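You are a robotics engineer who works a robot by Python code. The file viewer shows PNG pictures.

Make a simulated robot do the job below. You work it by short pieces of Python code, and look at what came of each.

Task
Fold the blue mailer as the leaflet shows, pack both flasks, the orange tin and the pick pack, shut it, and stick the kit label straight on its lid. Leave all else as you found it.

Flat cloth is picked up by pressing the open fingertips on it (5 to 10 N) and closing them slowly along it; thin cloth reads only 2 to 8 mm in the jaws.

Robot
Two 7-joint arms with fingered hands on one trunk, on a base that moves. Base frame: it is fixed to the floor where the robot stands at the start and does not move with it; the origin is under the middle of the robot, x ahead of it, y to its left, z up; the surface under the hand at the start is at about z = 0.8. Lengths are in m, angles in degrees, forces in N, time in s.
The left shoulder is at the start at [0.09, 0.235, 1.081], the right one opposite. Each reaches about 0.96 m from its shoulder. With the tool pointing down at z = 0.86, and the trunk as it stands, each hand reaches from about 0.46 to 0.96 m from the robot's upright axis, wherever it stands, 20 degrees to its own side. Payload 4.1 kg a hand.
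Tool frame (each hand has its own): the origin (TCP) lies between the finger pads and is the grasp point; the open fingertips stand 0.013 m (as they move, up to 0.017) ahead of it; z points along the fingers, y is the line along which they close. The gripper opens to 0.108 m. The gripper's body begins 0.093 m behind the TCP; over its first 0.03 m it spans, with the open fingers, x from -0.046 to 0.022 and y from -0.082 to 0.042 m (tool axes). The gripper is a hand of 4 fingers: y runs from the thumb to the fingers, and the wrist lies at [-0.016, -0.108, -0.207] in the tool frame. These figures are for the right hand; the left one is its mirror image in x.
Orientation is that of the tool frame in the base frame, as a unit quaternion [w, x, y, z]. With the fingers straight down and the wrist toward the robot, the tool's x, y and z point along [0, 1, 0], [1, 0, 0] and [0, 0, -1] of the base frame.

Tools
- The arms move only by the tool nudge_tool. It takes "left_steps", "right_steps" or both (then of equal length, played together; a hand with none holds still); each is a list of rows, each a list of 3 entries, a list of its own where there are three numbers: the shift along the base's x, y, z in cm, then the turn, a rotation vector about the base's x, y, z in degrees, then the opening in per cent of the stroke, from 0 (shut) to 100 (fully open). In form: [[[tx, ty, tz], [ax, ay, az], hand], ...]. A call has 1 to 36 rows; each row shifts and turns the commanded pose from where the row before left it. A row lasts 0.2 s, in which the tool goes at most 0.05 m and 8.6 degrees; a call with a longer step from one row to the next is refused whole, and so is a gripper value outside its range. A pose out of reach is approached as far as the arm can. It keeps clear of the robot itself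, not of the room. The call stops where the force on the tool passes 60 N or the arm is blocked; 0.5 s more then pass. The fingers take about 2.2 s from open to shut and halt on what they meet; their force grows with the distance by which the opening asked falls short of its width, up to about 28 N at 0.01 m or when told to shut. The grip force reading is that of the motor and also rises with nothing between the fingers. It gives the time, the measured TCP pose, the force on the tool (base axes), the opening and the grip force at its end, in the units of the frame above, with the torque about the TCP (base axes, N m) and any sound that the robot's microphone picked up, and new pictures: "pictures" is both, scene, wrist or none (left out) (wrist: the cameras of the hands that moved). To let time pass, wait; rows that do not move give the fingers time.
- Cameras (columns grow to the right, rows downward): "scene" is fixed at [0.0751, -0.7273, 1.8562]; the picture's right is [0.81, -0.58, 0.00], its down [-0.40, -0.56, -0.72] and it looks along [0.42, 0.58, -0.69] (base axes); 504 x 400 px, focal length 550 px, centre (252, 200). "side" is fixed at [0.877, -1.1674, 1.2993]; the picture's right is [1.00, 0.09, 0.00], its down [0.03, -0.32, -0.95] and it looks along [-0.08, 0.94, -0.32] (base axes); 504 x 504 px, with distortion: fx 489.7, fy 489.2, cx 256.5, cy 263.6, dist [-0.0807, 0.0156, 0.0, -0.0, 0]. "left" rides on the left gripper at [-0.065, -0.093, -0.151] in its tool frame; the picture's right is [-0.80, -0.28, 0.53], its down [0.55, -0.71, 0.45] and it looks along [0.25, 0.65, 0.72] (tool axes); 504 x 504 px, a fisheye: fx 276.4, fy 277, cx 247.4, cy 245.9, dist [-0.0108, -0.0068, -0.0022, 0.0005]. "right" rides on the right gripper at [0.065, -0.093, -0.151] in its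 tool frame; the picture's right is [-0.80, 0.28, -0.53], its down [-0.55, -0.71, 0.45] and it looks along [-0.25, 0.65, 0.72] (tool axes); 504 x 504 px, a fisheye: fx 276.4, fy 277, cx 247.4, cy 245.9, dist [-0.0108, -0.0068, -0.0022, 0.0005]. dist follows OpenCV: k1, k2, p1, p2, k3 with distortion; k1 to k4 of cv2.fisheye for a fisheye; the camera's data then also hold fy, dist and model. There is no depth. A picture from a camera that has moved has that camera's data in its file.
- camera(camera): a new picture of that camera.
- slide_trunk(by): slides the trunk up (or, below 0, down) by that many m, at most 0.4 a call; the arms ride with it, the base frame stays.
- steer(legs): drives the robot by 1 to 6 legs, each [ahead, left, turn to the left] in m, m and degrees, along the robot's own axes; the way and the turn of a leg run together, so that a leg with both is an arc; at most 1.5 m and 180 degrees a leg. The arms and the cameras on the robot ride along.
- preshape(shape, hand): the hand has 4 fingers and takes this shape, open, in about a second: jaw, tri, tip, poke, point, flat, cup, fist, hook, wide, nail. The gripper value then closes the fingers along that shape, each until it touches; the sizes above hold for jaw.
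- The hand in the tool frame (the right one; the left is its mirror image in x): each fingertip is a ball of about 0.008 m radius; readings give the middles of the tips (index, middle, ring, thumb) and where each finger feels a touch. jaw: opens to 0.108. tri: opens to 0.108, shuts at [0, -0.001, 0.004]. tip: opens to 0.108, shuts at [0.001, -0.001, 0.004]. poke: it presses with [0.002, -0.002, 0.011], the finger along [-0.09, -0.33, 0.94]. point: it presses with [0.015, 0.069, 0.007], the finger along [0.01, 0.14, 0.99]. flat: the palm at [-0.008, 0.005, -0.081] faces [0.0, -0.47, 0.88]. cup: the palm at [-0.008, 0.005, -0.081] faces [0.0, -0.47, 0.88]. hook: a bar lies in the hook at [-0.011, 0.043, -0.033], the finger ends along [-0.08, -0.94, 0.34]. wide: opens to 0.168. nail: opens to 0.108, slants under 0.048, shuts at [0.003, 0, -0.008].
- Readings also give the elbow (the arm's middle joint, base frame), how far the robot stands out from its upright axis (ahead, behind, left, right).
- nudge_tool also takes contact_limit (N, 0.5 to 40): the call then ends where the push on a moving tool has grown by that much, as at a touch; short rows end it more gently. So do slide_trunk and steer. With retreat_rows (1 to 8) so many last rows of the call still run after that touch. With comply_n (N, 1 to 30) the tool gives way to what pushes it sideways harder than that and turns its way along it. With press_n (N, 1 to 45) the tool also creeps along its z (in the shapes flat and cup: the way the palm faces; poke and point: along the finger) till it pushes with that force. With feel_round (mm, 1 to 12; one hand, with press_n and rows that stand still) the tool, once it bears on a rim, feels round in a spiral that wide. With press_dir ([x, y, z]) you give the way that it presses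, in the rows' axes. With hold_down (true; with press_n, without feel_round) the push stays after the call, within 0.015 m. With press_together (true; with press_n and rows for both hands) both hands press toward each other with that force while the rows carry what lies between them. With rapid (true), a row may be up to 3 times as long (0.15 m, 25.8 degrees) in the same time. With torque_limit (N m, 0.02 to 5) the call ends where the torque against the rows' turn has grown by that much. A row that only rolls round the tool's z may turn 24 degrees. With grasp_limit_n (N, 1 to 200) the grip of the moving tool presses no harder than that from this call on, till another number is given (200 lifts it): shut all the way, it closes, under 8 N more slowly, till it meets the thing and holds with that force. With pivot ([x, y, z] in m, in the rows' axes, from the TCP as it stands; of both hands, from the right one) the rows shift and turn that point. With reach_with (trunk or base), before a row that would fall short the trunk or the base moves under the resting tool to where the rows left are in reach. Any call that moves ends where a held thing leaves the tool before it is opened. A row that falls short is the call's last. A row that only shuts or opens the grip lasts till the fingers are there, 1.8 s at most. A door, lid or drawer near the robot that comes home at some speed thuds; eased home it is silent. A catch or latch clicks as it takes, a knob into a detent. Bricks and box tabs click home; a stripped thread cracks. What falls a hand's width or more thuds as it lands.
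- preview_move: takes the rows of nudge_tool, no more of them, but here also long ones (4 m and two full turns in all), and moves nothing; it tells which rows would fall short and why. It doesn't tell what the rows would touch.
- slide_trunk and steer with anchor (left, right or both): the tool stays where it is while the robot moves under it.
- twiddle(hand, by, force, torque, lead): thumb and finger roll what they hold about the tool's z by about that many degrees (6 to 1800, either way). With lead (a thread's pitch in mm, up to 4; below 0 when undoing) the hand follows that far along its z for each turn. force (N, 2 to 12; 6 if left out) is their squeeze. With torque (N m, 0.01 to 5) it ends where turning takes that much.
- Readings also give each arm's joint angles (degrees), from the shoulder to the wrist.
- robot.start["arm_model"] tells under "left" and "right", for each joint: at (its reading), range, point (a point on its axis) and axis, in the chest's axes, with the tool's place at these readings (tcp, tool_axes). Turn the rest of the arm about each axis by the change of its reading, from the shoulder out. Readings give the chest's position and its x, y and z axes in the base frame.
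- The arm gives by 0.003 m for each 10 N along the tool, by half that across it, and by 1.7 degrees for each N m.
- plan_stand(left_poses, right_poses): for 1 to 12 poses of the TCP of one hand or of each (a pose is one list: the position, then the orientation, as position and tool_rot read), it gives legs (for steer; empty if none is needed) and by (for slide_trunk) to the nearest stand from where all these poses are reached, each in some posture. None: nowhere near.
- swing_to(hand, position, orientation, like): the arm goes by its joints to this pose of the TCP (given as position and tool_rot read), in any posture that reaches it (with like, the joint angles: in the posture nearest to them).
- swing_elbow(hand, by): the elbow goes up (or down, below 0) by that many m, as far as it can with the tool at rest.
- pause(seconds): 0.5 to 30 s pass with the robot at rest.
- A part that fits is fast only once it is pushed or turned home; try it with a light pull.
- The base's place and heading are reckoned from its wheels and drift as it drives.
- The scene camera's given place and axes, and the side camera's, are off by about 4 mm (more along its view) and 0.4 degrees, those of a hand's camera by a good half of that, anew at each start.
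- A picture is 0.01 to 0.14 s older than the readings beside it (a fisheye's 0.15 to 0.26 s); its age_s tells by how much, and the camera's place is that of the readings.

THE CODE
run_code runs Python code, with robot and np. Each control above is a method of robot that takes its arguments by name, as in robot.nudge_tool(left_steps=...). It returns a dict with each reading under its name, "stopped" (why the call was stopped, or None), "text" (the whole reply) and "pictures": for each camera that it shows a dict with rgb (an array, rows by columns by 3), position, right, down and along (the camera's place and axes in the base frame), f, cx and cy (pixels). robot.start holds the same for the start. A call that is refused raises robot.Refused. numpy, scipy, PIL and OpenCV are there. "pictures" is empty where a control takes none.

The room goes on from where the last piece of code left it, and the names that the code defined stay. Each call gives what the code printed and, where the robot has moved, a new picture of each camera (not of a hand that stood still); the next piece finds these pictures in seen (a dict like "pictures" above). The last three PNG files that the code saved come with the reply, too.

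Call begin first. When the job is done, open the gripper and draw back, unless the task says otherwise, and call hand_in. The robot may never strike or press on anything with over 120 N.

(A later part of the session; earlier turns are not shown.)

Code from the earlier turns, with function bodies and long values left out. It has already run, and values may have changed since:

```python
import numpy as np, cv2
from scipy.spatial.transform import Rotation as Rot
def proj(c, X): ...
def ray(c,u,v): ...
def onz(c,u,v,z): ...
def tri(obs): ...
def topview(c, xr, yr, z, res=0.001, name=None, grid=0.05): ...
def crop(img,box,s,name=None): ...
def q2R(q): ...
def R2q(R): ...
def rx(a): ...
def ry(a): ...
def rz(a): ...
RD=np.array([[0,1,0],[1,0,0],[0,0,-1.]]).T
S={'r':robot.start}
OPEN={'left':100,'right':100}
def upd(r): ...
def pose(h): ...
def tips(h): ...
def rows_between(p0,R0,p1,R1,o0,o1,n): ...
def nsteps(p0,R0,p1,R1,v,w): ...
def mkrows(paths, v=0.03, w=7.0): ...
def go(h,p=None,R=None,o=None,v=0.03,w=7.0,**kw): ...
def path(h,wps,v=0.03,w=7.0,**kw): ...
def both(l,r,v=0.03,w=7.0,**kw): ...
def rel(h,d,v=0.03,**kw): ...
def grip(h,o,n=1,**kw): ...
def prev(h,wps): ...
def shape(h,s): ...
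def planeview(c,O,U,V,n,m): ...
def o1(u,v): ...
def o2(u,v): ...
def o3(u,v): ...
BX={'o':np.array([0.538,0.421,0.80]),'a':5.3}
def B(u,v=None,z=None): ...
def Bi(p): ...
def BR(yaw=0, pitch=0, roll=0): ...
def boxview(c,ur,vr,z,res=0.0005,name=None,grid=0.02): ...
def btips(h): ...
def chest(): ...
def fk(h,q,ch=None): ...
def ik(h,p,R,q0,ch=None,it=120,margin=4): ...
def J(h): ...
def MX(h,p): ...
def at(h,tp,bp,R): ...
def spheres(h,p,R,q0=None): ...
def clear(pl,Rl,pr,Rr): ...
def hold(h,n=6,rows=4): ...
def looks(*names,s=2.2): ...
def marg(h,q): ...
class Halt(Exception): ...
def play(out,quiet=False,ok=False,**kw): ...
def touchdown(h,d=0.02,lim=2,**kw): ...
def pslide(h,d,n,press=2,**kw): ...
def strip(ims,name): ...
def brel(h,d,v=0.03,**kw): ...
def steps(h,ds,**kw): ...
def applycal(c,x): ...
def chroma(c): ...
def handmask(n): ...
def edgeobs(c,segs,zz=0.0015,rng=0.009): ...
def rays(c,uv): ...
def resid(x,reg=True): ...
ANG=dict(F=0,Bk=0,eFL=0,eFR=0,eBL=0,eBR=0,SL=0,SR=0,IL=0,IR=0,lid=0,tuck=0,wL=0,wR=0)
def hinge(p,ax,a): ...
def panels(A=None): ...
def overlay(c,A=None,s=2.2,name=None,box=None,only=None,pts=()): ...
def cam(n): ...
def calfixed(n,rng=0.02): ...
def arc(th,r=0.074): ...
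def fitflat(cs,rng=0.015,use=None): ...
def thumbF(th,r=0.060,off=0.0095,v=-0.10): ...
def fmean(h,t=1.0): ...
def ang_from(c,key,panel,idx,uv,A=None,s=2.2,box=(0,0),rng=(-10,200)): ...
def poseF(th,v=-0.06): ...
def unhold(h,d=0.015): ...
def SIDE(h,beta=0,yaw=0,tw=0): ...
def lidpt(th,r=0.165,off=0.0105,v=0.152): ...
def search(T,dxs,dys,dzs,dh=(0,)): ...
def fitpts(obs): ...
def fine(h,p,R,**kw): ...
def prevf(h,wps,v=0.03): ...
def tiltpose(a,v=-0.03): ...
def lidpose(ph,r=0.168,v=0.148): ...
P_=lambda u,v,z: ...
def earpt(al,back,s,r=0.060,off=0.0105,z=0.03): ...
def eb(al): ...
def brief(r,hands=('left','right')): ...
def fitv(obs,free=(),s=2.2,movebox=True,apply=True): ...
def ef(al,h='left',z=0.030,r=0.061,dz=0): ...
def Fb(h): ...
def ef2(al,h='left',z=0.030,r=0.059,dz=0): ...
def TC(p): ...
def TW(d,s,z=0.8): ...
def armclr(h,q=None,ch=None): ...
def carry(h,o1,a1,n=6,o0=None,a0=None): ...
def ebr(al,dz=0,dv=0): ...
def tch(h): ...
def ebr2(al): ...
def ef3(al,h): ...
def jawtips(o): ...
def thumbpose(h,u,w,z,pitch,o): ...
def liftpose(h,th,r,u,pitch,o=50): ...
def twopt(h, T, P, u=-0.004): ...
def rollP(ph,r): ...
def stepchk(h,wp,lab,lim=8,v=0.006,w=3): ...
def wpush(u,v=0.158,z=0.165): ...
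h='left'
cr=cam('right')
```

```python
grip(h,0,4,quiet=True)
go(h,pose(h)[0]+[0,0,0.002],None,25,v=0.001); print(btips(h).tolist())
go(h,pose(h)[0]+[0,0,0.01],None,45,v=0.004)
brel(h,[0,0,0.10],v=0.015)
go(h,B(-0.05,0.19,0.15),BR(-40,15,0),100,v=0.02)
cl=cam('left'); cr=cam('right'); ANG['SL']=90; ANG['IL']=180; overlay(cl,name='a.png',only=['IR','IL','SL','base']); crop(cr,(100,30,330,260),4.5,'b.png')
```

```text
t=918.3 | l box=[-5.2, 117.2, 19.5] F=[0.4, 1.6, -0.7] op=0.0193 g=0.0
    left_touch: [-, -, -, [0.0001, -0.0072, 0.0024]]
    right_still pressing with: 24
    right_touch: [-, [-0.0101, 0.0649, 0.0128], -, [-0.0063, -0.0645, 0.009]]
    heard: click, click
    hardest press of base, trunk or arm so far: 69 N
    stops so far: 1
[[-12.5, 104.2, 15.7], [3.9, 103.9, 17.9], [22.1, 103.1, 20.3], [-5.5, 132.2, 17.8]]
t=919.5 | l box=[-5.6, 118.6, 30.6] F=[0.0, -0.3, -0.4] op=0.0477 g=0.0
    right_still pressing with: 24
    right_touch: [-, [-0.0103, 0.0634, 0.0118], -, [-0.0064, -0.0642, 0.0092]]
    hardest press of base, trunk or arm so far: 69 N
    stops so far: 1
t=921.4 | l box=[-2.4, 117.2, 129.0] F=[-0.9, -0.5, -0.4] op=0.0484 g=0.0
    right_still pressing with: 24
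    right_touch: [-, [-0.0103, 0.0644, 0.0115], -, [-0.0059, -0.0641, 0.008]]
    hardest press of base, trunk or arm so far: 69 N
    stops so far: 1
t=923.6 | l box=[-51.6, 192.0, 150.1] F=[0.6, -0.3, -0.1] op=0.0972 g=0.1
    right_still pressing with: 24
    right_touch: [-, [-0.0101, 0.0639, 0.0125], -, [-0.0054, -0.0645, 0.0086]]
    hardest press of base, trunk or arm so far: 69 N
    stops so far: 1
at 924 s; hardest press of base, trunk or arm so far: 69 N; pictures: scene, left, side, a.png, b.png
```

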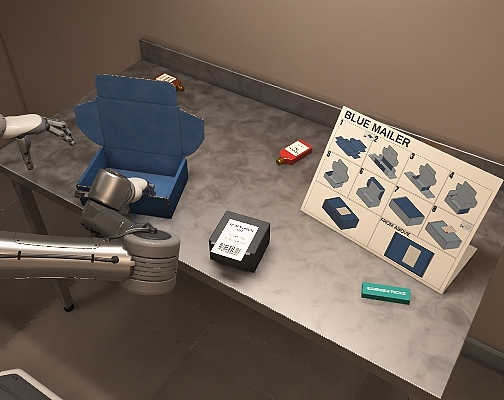

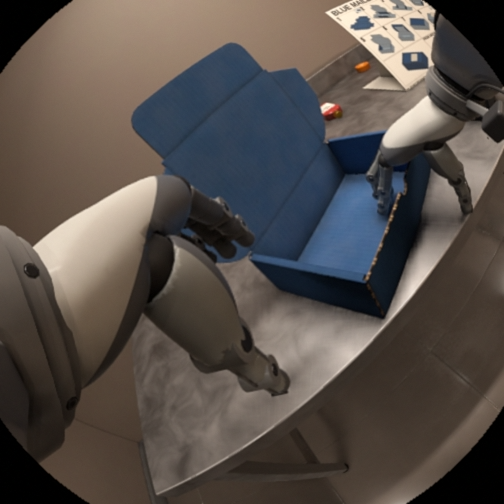

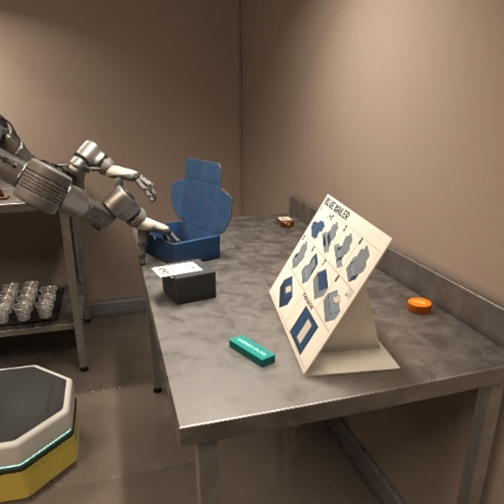

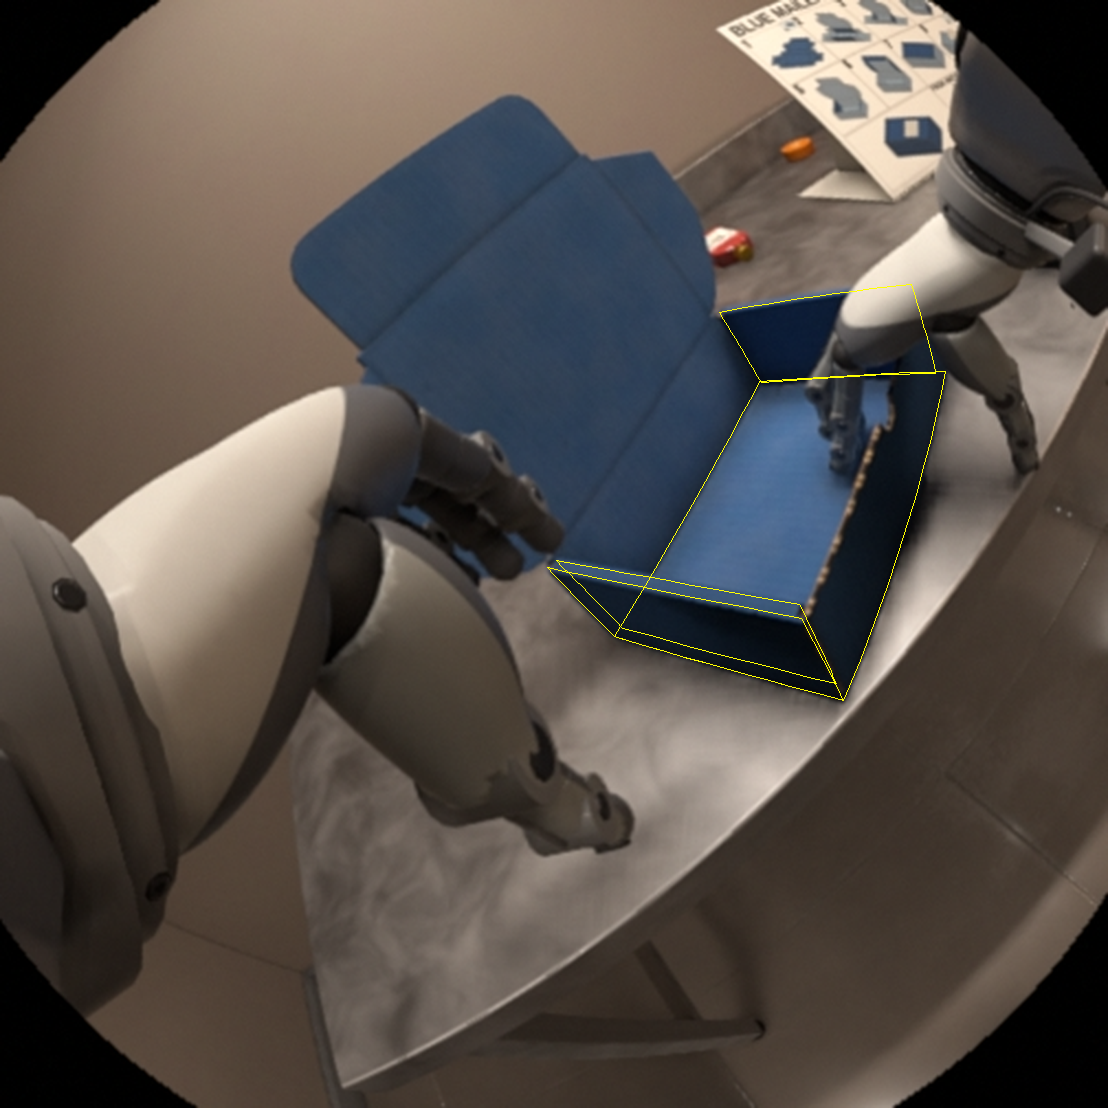

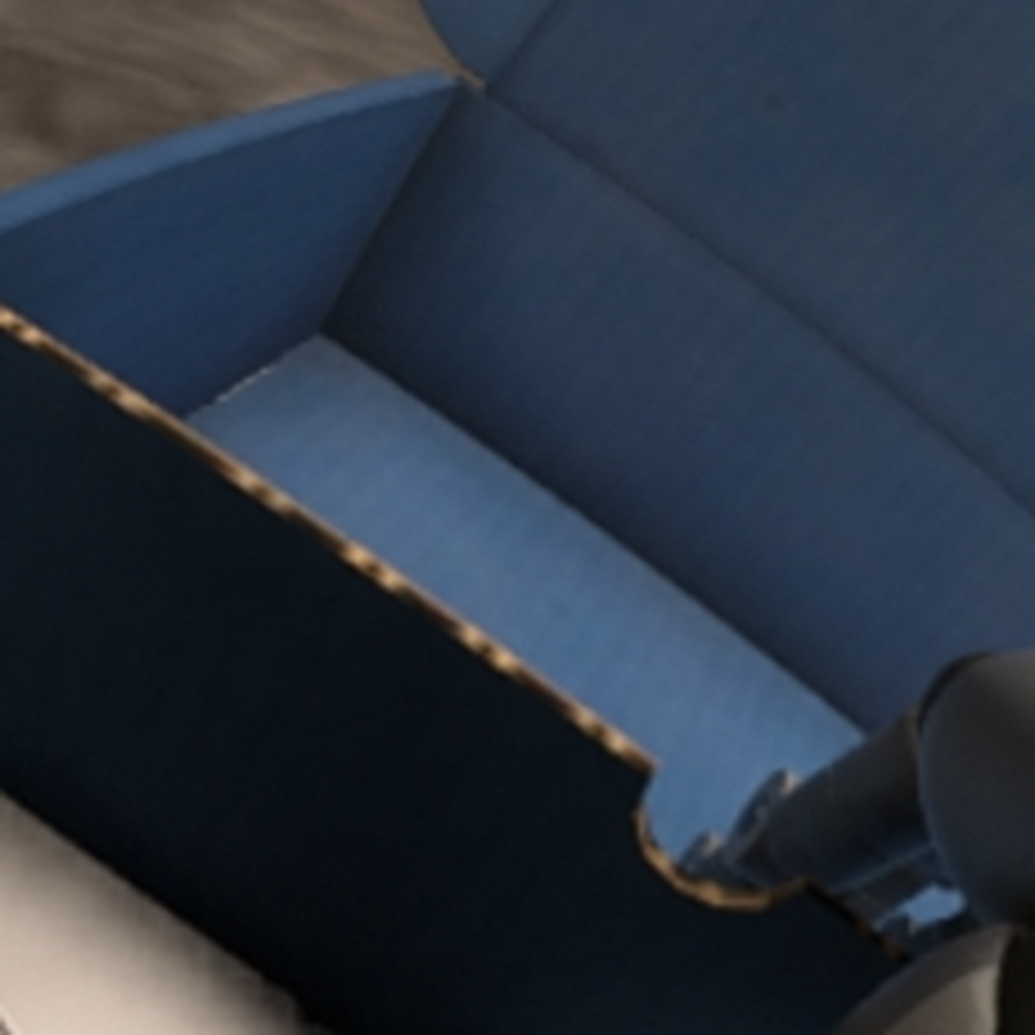

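```python
go('left',B(-0.08,0.32,0.18),BR(-45,20,0),v=0.03,quiet=True); print(armclr('left'))
unhold('right',0.012)
Rp=BR(0,6,0)
path('right',[(B(-0.085,-0.02,0.04),BR(0,3,0),None),(B(-0.0815,0.005,0.042),Rp,60)],v=0.008,quiet=True)
fine('right',B(-0.0815,0.005,0.041),Rp,v=0.006,quiet=True)
grip('right',14,2,quiet=True); grip('right',0,2,grasp_limit_n=18,quiet=True)
rel('right',[0,0,0.001],v=0.001)
tg_o=TW(0.14,0.04); tg_a=23
wp=carry('right',tg_o,tg_a,n=4); path('right',wp,v=0.008,w=2)
BX['o']=tg_o.copy(); BX['a']=tg_a
grip('right',50,2,quiet=True); rel('right',[0,0,0.08],v=0.015,quiet=True)
both([(B(-0.09,0.19,0.17),BR(-15,22,0),100)],[(B(-0.09,-0.19,0.17),BR(15,22,0),100)],v=0.03,quiet=True)
cl=cam('left'); cr=cam('right'); overlay(cl,name='a.png'); overlay(cr,name='b.png')
```

```text
0.34706746576538355
t=937.4 | r box=[-82.4, 4.8, 41.5] F=[0.4, 0.1, -0.3] op=0.0000 g=18.1
    right_touch: [[0.0081, 0.0009, 0.0031], [-0.0099, -0.0005, 0.0031], [-0.0272, -0.0007, -0.001], [0.0007, -0.002, 0.0033]]
    hardest press of base, trunk or arm so far: 69 N
    stops so far: 1
t=940.4 | r box=[-43.6, 72.5, 41.6] F=[-0.8, -0.4, 0.4] op=0.0000 g=18.1
    right_touch: [[0.0104, 0.0027, 0.0028], [-0.0097, 0.0007, 0.0033], [-0.0271, -0.0024, -0.0005], [0.001, -0.0021, 0.0028]]
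    hardest press of base, trunk or arm so far: 69 N
    stops so far: 1
at 947 s; hardest press of base, trunk or arm so far: 69 N; pictures: scene, right, left, side, a.png, b.png
```

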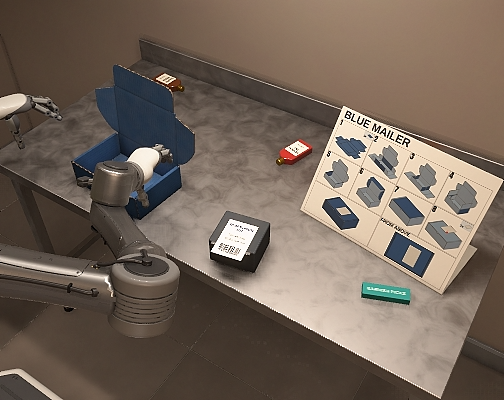

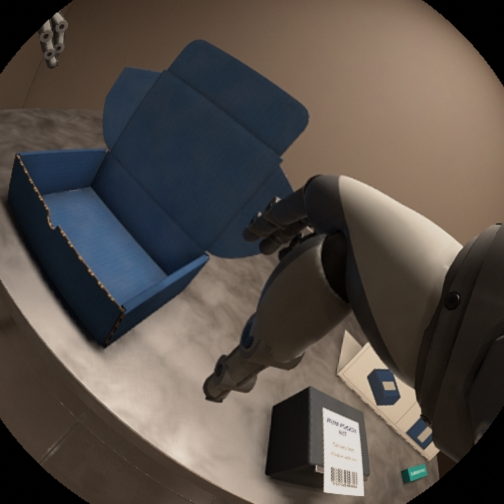

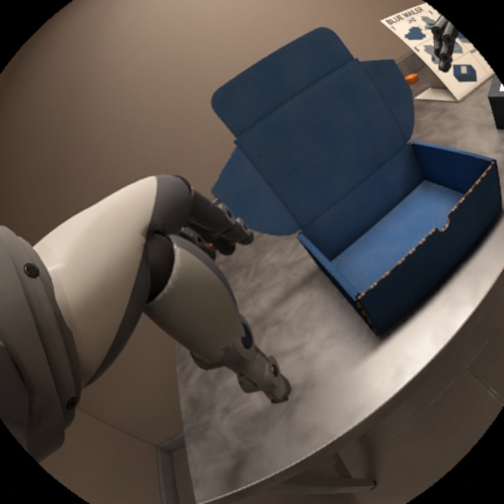

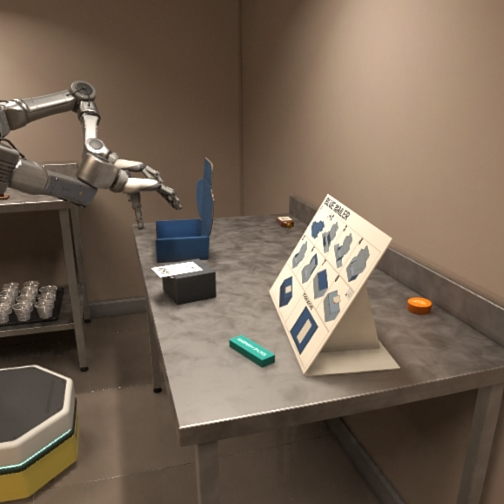

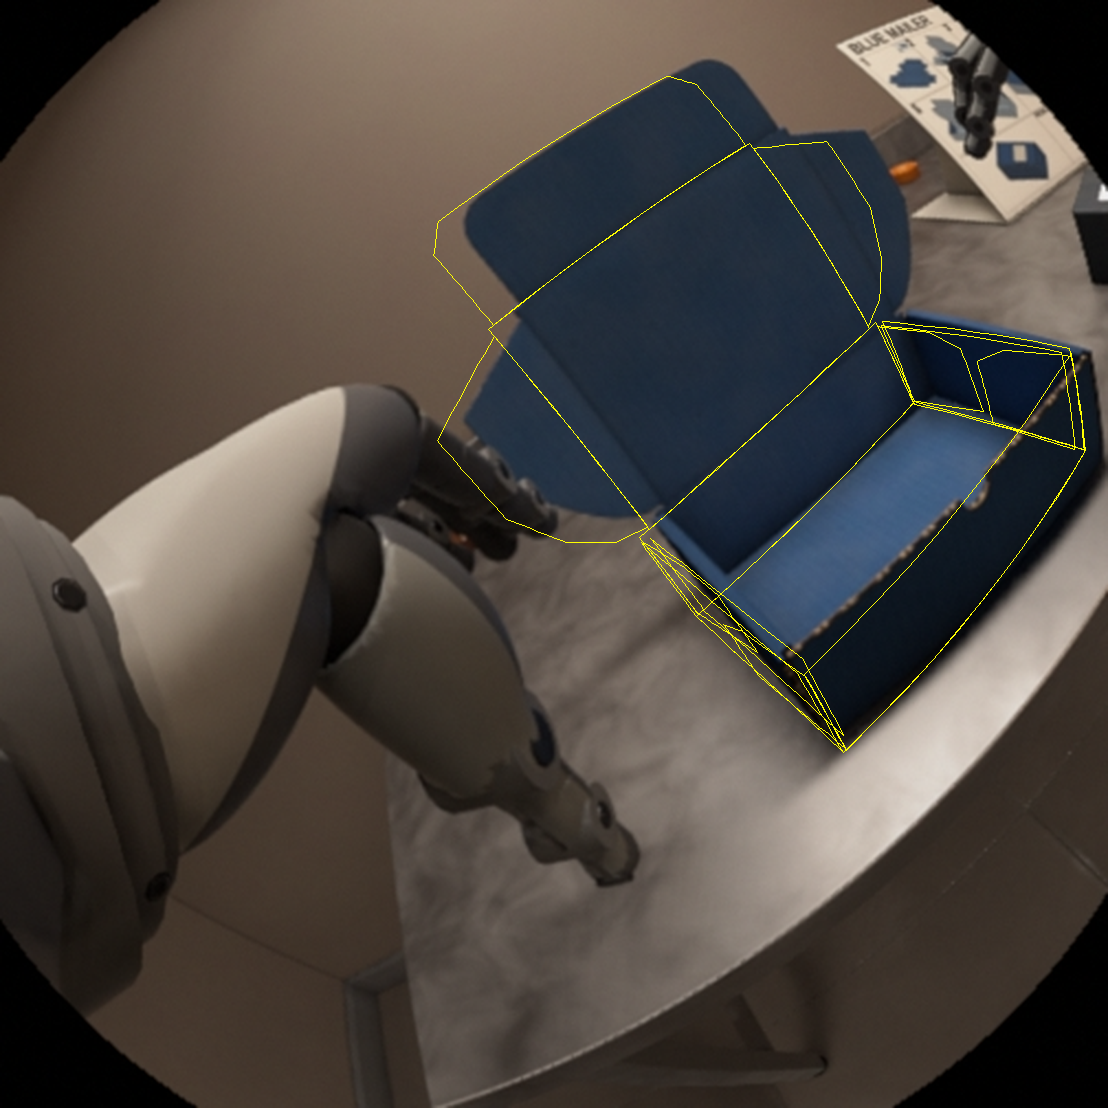

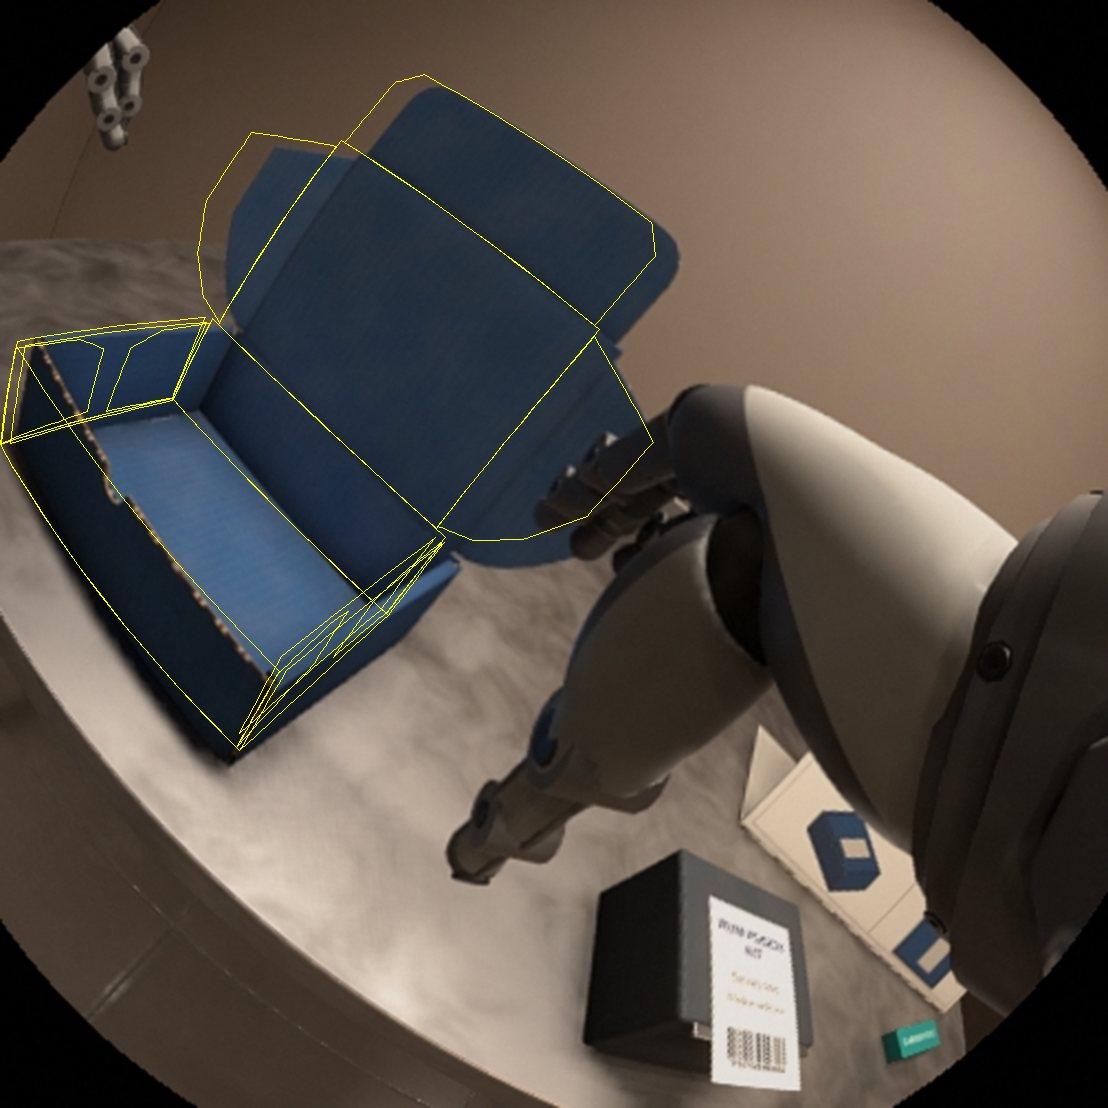

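```python
fitv([(cl,787,129,'lid',2),(cl,866,130,'wR',4),(cl,464,421,'wL',4),(cl,787,672,'SL',1),(cl,1091,353,'SR',1),(cr,621,351,'lid',2),(cr,276,149,'wL',4),(cr,274,690,'SR',1),(cr,460,565,'SR',2),(cr,232,762,'base',3),(cr,33,342,'SL',1)],free=('Bk','lid','wL'))
print(TC(BX['o']))
def TR(yaw=0,pitch=0,roll=0): return rz(21.8+yaw)@rx(roll)@ry(-pitch)@RD
def aimR(h,campos,target,up=(0,0,1),spin=0):
    pass
wl=[(TW(0.10,0.33,1.02),TR(0,25),100),(TW(0.27,0.40,1.02),TR(10,25),100)]
wr=[(TW(0.10,-0.24,1.04),TR(0,25),100),(TW(0.24,-0.28,1.06),TR(-25,30),100)]
prevf('left',wl); prevf('right',wr)
```

```text
res [[0, -2], [-3, -1], [-2, 0], [1, -16], [-3, -3], [-4, 2], [-1, 0], [-1, -1], [-3, 3], [-4, 5], [2, -1]]
move [ 3.2 -9.9 -5.3] {'Bk': np.float64(75.4), 'lid': np.float64(16.2), 'wL': np.float64(9.6)}
{'o': array([0.4794646 , 0.41369464, 0.8       ]), 'a': np.float64(17.657515650722097)}
[0.13928754 0.0296303 ]
12 every row is in reach
10 every row is in reach
at 947 s; hardest press of base, trunk or arm so far: 69 N; pictures: scene, side
```

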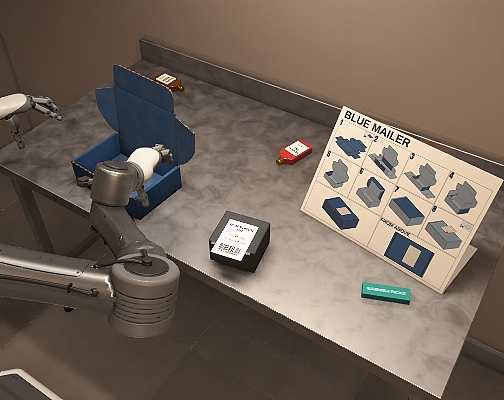

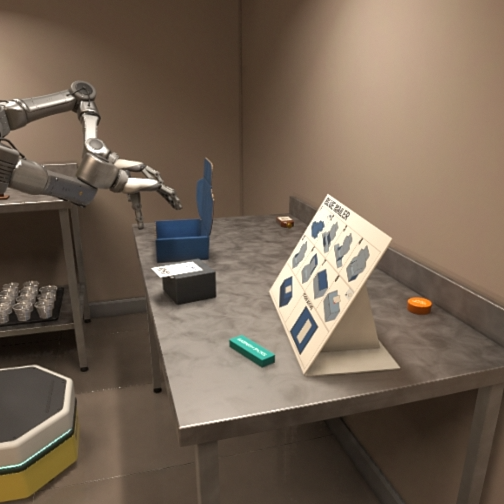

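```python
ANG.update(Bk=85,lid=0,wL=13)
wr=[(TW(0.08,-0.24,1.05),TR(-10,25),100),(TW(0.20,-0.30,1.08),TR(-50,30),100)]
path('left',wl,v=0.03); path('right',wr,v=0.03,ok=True)
cl=cam('left'); cr=cam('right'); crop(cl,(0,0,504,504),2.2,'a.png'); crop(cr,(0,0,504,504),2.2,'b.png')
```

```text
t=949.7 | l box=[99.5, 375.2, 221.4] F=[-0.1, 0.9, -0.4] op=0.1058 g=0.0
    hardest press of base, trunk or arm so far: 69 N
    stops so far: 1
t=952.3 | r box=[85.2, -324.8, 282.5] F=[0.1, 0.6, 0.2] op=0.1040 g=0.1
    hardest press of base, trunk or arm so far: 69 N
    stops so far: 1
at 952 s; hardest press of base, trunk or arm so far: 69 N; pictures: scene, right, left, side, a.png, b.png
```

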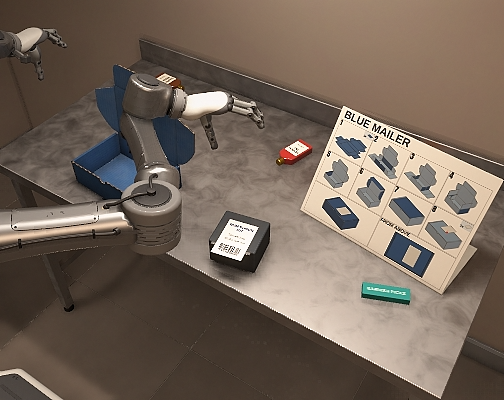

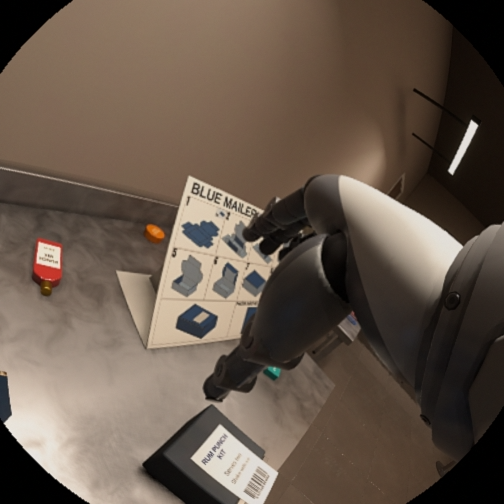

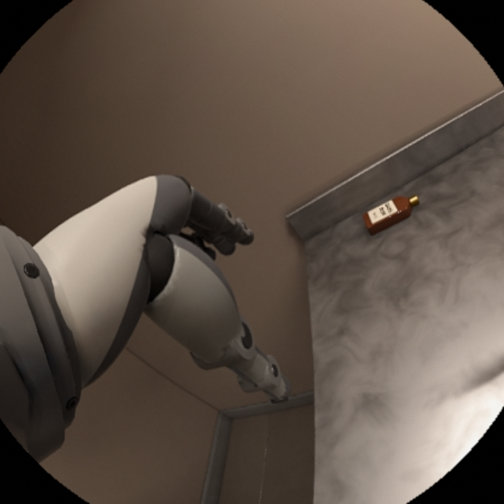

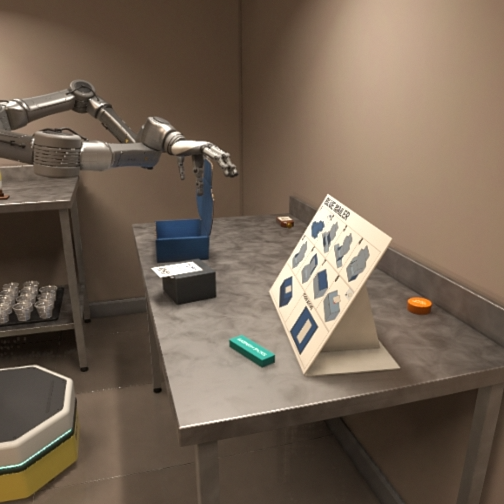

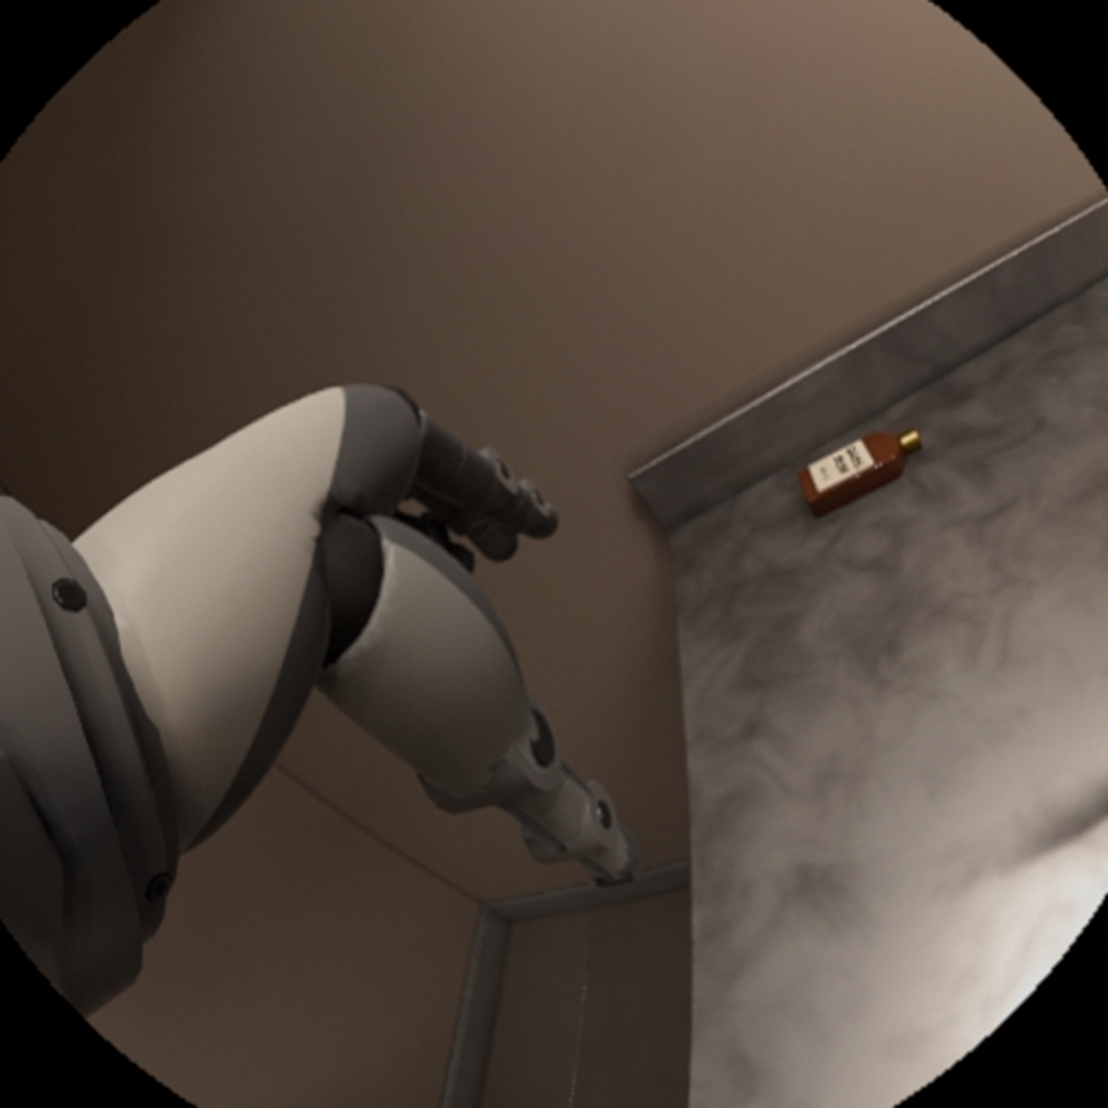

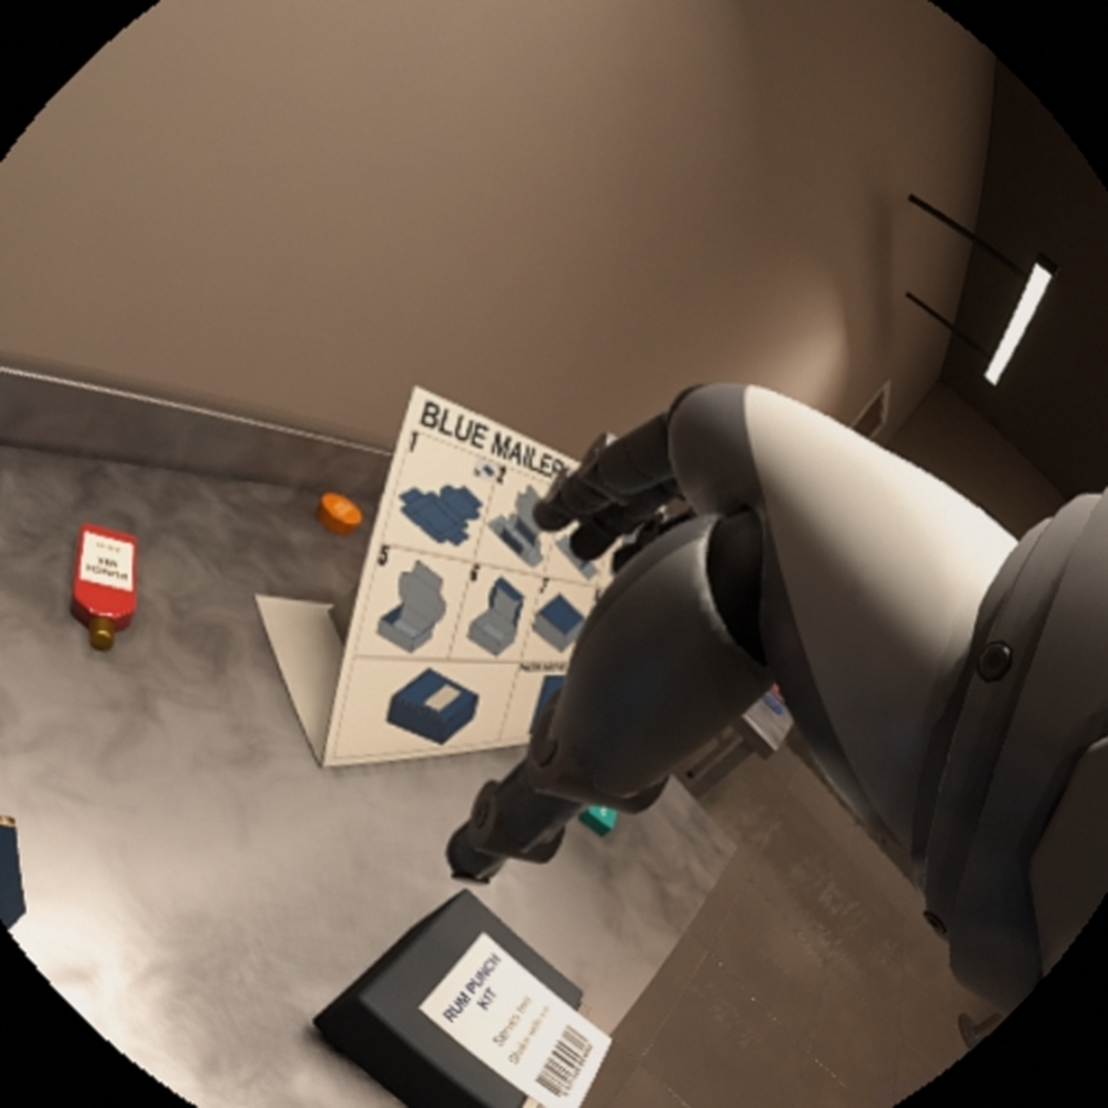

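```python
def tview(c,dr,sr,z,res=0.0005,name=None,grid=0.02):
    sv=dict(BX); BX['o']=TW(0,0); BX['a']=21.8
    try: im=boxview(c,dr,sr,z-0.8,res,name,grid)
    finally: BX.update(sv)
    return im
def T2(c,u,v,z,s=2.2): return np.round(TC(onz(c,(u+.5)/s-.5,(v+.5)/s-.5,z)),4)
cd=cam('side')
print('tin top',T2(cr,341,507,0.825),'side',T2(cd,419,302,0.825,1), tri([(cr,341/2.2,507/2.2),(cd,419,302)]))
print('leaflet',T2(cr,323,767,0.8),T2(cr,255,595,0.8),T2(cr,415,387,1.063),'side',T2(cd,305,375,0.8,1),T2(cd,399,367,0.8,1),T2(cd,392,236,1.063,1))
print('backsplash',T2(cl,668,530,0.8),T2(cl,1100,280,0.8),T2(cr,10,447,0.8))
ims=[tview(cl,(0.52,0.72),(0.18,0.38),0.828),tview(cr,(0.42,0.62),(-0.40,-0.20),0.828),tview(cr,(0.52,0.72),(-0.76,-0.56),0.825)]
strip(ims,'a.png')
cs=cam('scene'); strip([tview(cs,(0.07,0.27),(-0.83,-0.63),0.82),tview(cd,(0.07,0.27),(-0.83,-0.63),0.82),tview(cd,(0.52,0.72),(-0.76,-0.56),0.825)],'b.png')
```

```text
tin top [ 0.6296 -0.6445] side [ 0.6205 -0.6543] (array([ 1.18414001, -0.03191052,  0.82257013]), [array([-0.1,  0.8]), array([ 0.5, -0.7])])
leaflet [ 0.3113 -0.4398] [ 0.5012 -0.4691] [ 0.4578 -0.4602] side [ 0.2444 -0.8449] [ 0.4304 -0.8722] [ 0.3952 -0.8585]
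backsplash [0.6992 0.4628] [ 0.6967 -0.1445] [ 0.6906 -0.2338]
at 952 s; hardest press of base, trunk or arm so far: 69 N; pictures: a.png, b.png
```

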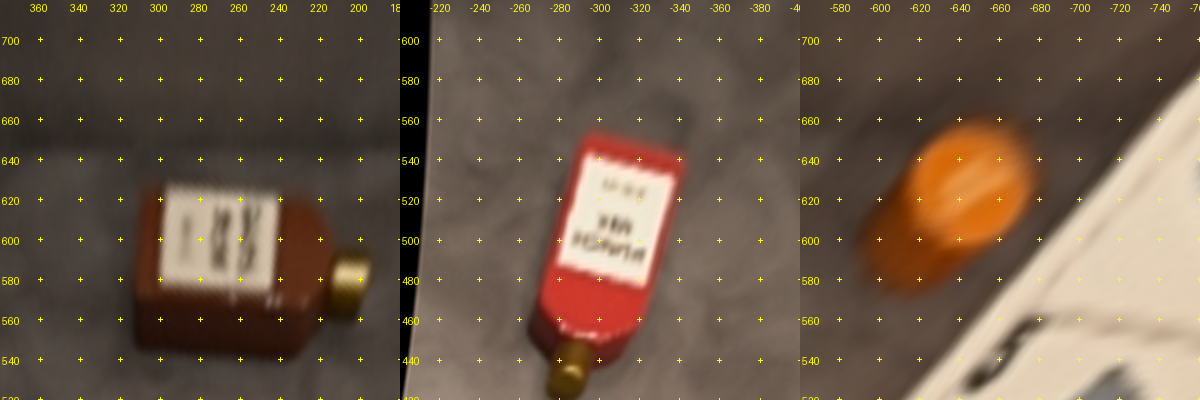

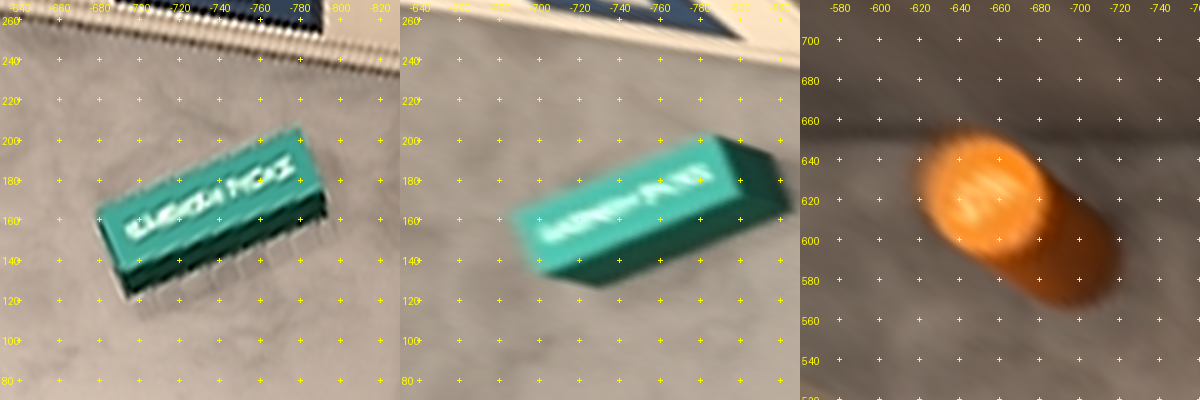

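```python
go('right',TW(-0.02,-0.24,1.06),TR(10,25),v=0.03,quiet=True)
for h in ('left','right'): print(h,TC(S['r'][h+'_elbow']),S['r'][h+'_elbow'][2],J(h))
def drive_to(d,s,hd=21.8):
    x,y,a=S['r']['robot x, y, heading']; dv=rz(-a)@(TW(d,s,0)-[x,y,0]); legs=[[float(dv[0]),float(dv[1]),0]]
    if abs(hd-a)>1.0: legs.append([0,0,float(hd-a)])
    r=upd(robot.steer(legs=legs)); brief(r); print('robot',TC(r['robot x, y, heading']),r['robot x, y, heading'][2]); return r
ch=(TW(-0.31,0.07,1.21),rz(21.4))
for dz in (0,-0.05,-0.1):
    q,e=ik('left',TW(0.60,0.265,0.817),TR(-3,5),J('left'),(ch[0]+[0,0,dz],ch[1])); print(dz,np.round(q),round(e,4))
```

```text
left [-0.1658439   0.56428721] 1.3175 [  95.    60.2 -120.    95.    17.4  -45.6  119.3]
right [-0.44519627 -0.5033193 ] 1.3025 [ 34.5 104.4 -59.5 138.7  -0.3 -33.9  99.5]
0 [  76.   16. -106.   21.   95.  -26.   30.] 0.0002
-0.05 [  87.   23. -131.   42.  101.  -18.   50.] 0.0001
-0.1 [  94.   26. -132.   49.  101.  -19.   52.] 0.0
at 955 s; hardest press of base, trunk or arm so far: 69 N; pictures: scene, right, side
```

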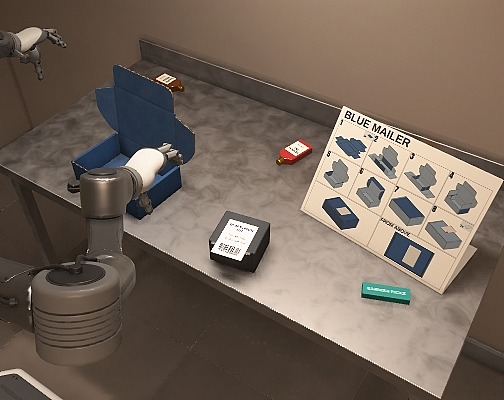

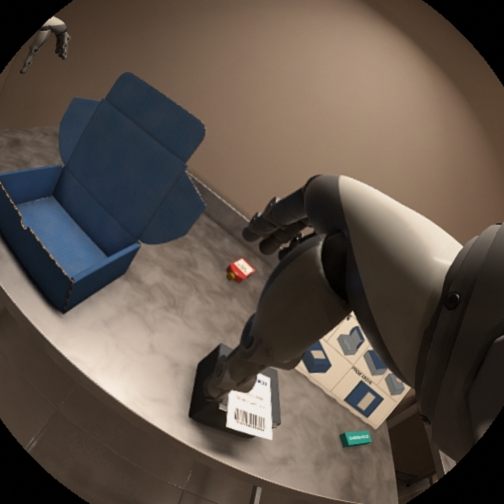

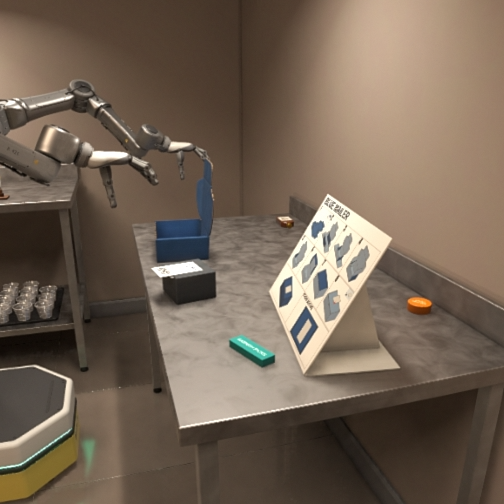

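```python
drive_to(-0.285,0.09,21.4)
upd(robot.slide_trunk(by=-0.04))
go('left',TW(0.56,0.30,0.93),TR(-3,12),85,v=0.025); print(J('left'),TC(S['r']['left_elbow']),S['r']['left_elbow'][2])
cl=cam('left'); crop(cl,(0,0,504,504),2.2,'a.png'); tview(cl,(0.52,0.72),(0.16,0.36),0.826,0.00025,'b.png')
```

```text
t=957.3 | l box=[384.1, 370.5, 220.1] F=[-0.0, 0.2, -0.4] op=0.1058 g=0.1 | r box=[141.9, -285.0, 258.3] F=[0.3, 0.6, -0.5] op=0.1040 g=0.0
    hardest press of base, trunk or arm so far: 69 N
    stops so far: 1
robot [-0.28348888  0.09350949] 20.6
t=959.7 | l box=[397.5, 299.2, 129.9] F=[-0.2, -0.0, 0.0] op=0.0943 g=0.1
    hardest press of base, trunk or arm so far: 69 N
    stops so far: 1
[  97.9   49.9 -126.    85.8   34.5  -27.2  106.4] [0.15481678 0.48439039] 1.2799
at 960 s; hardest press of base, trunk or arm so far: 69 N; pictures: scene, right, left, side, a.png, b.png
```

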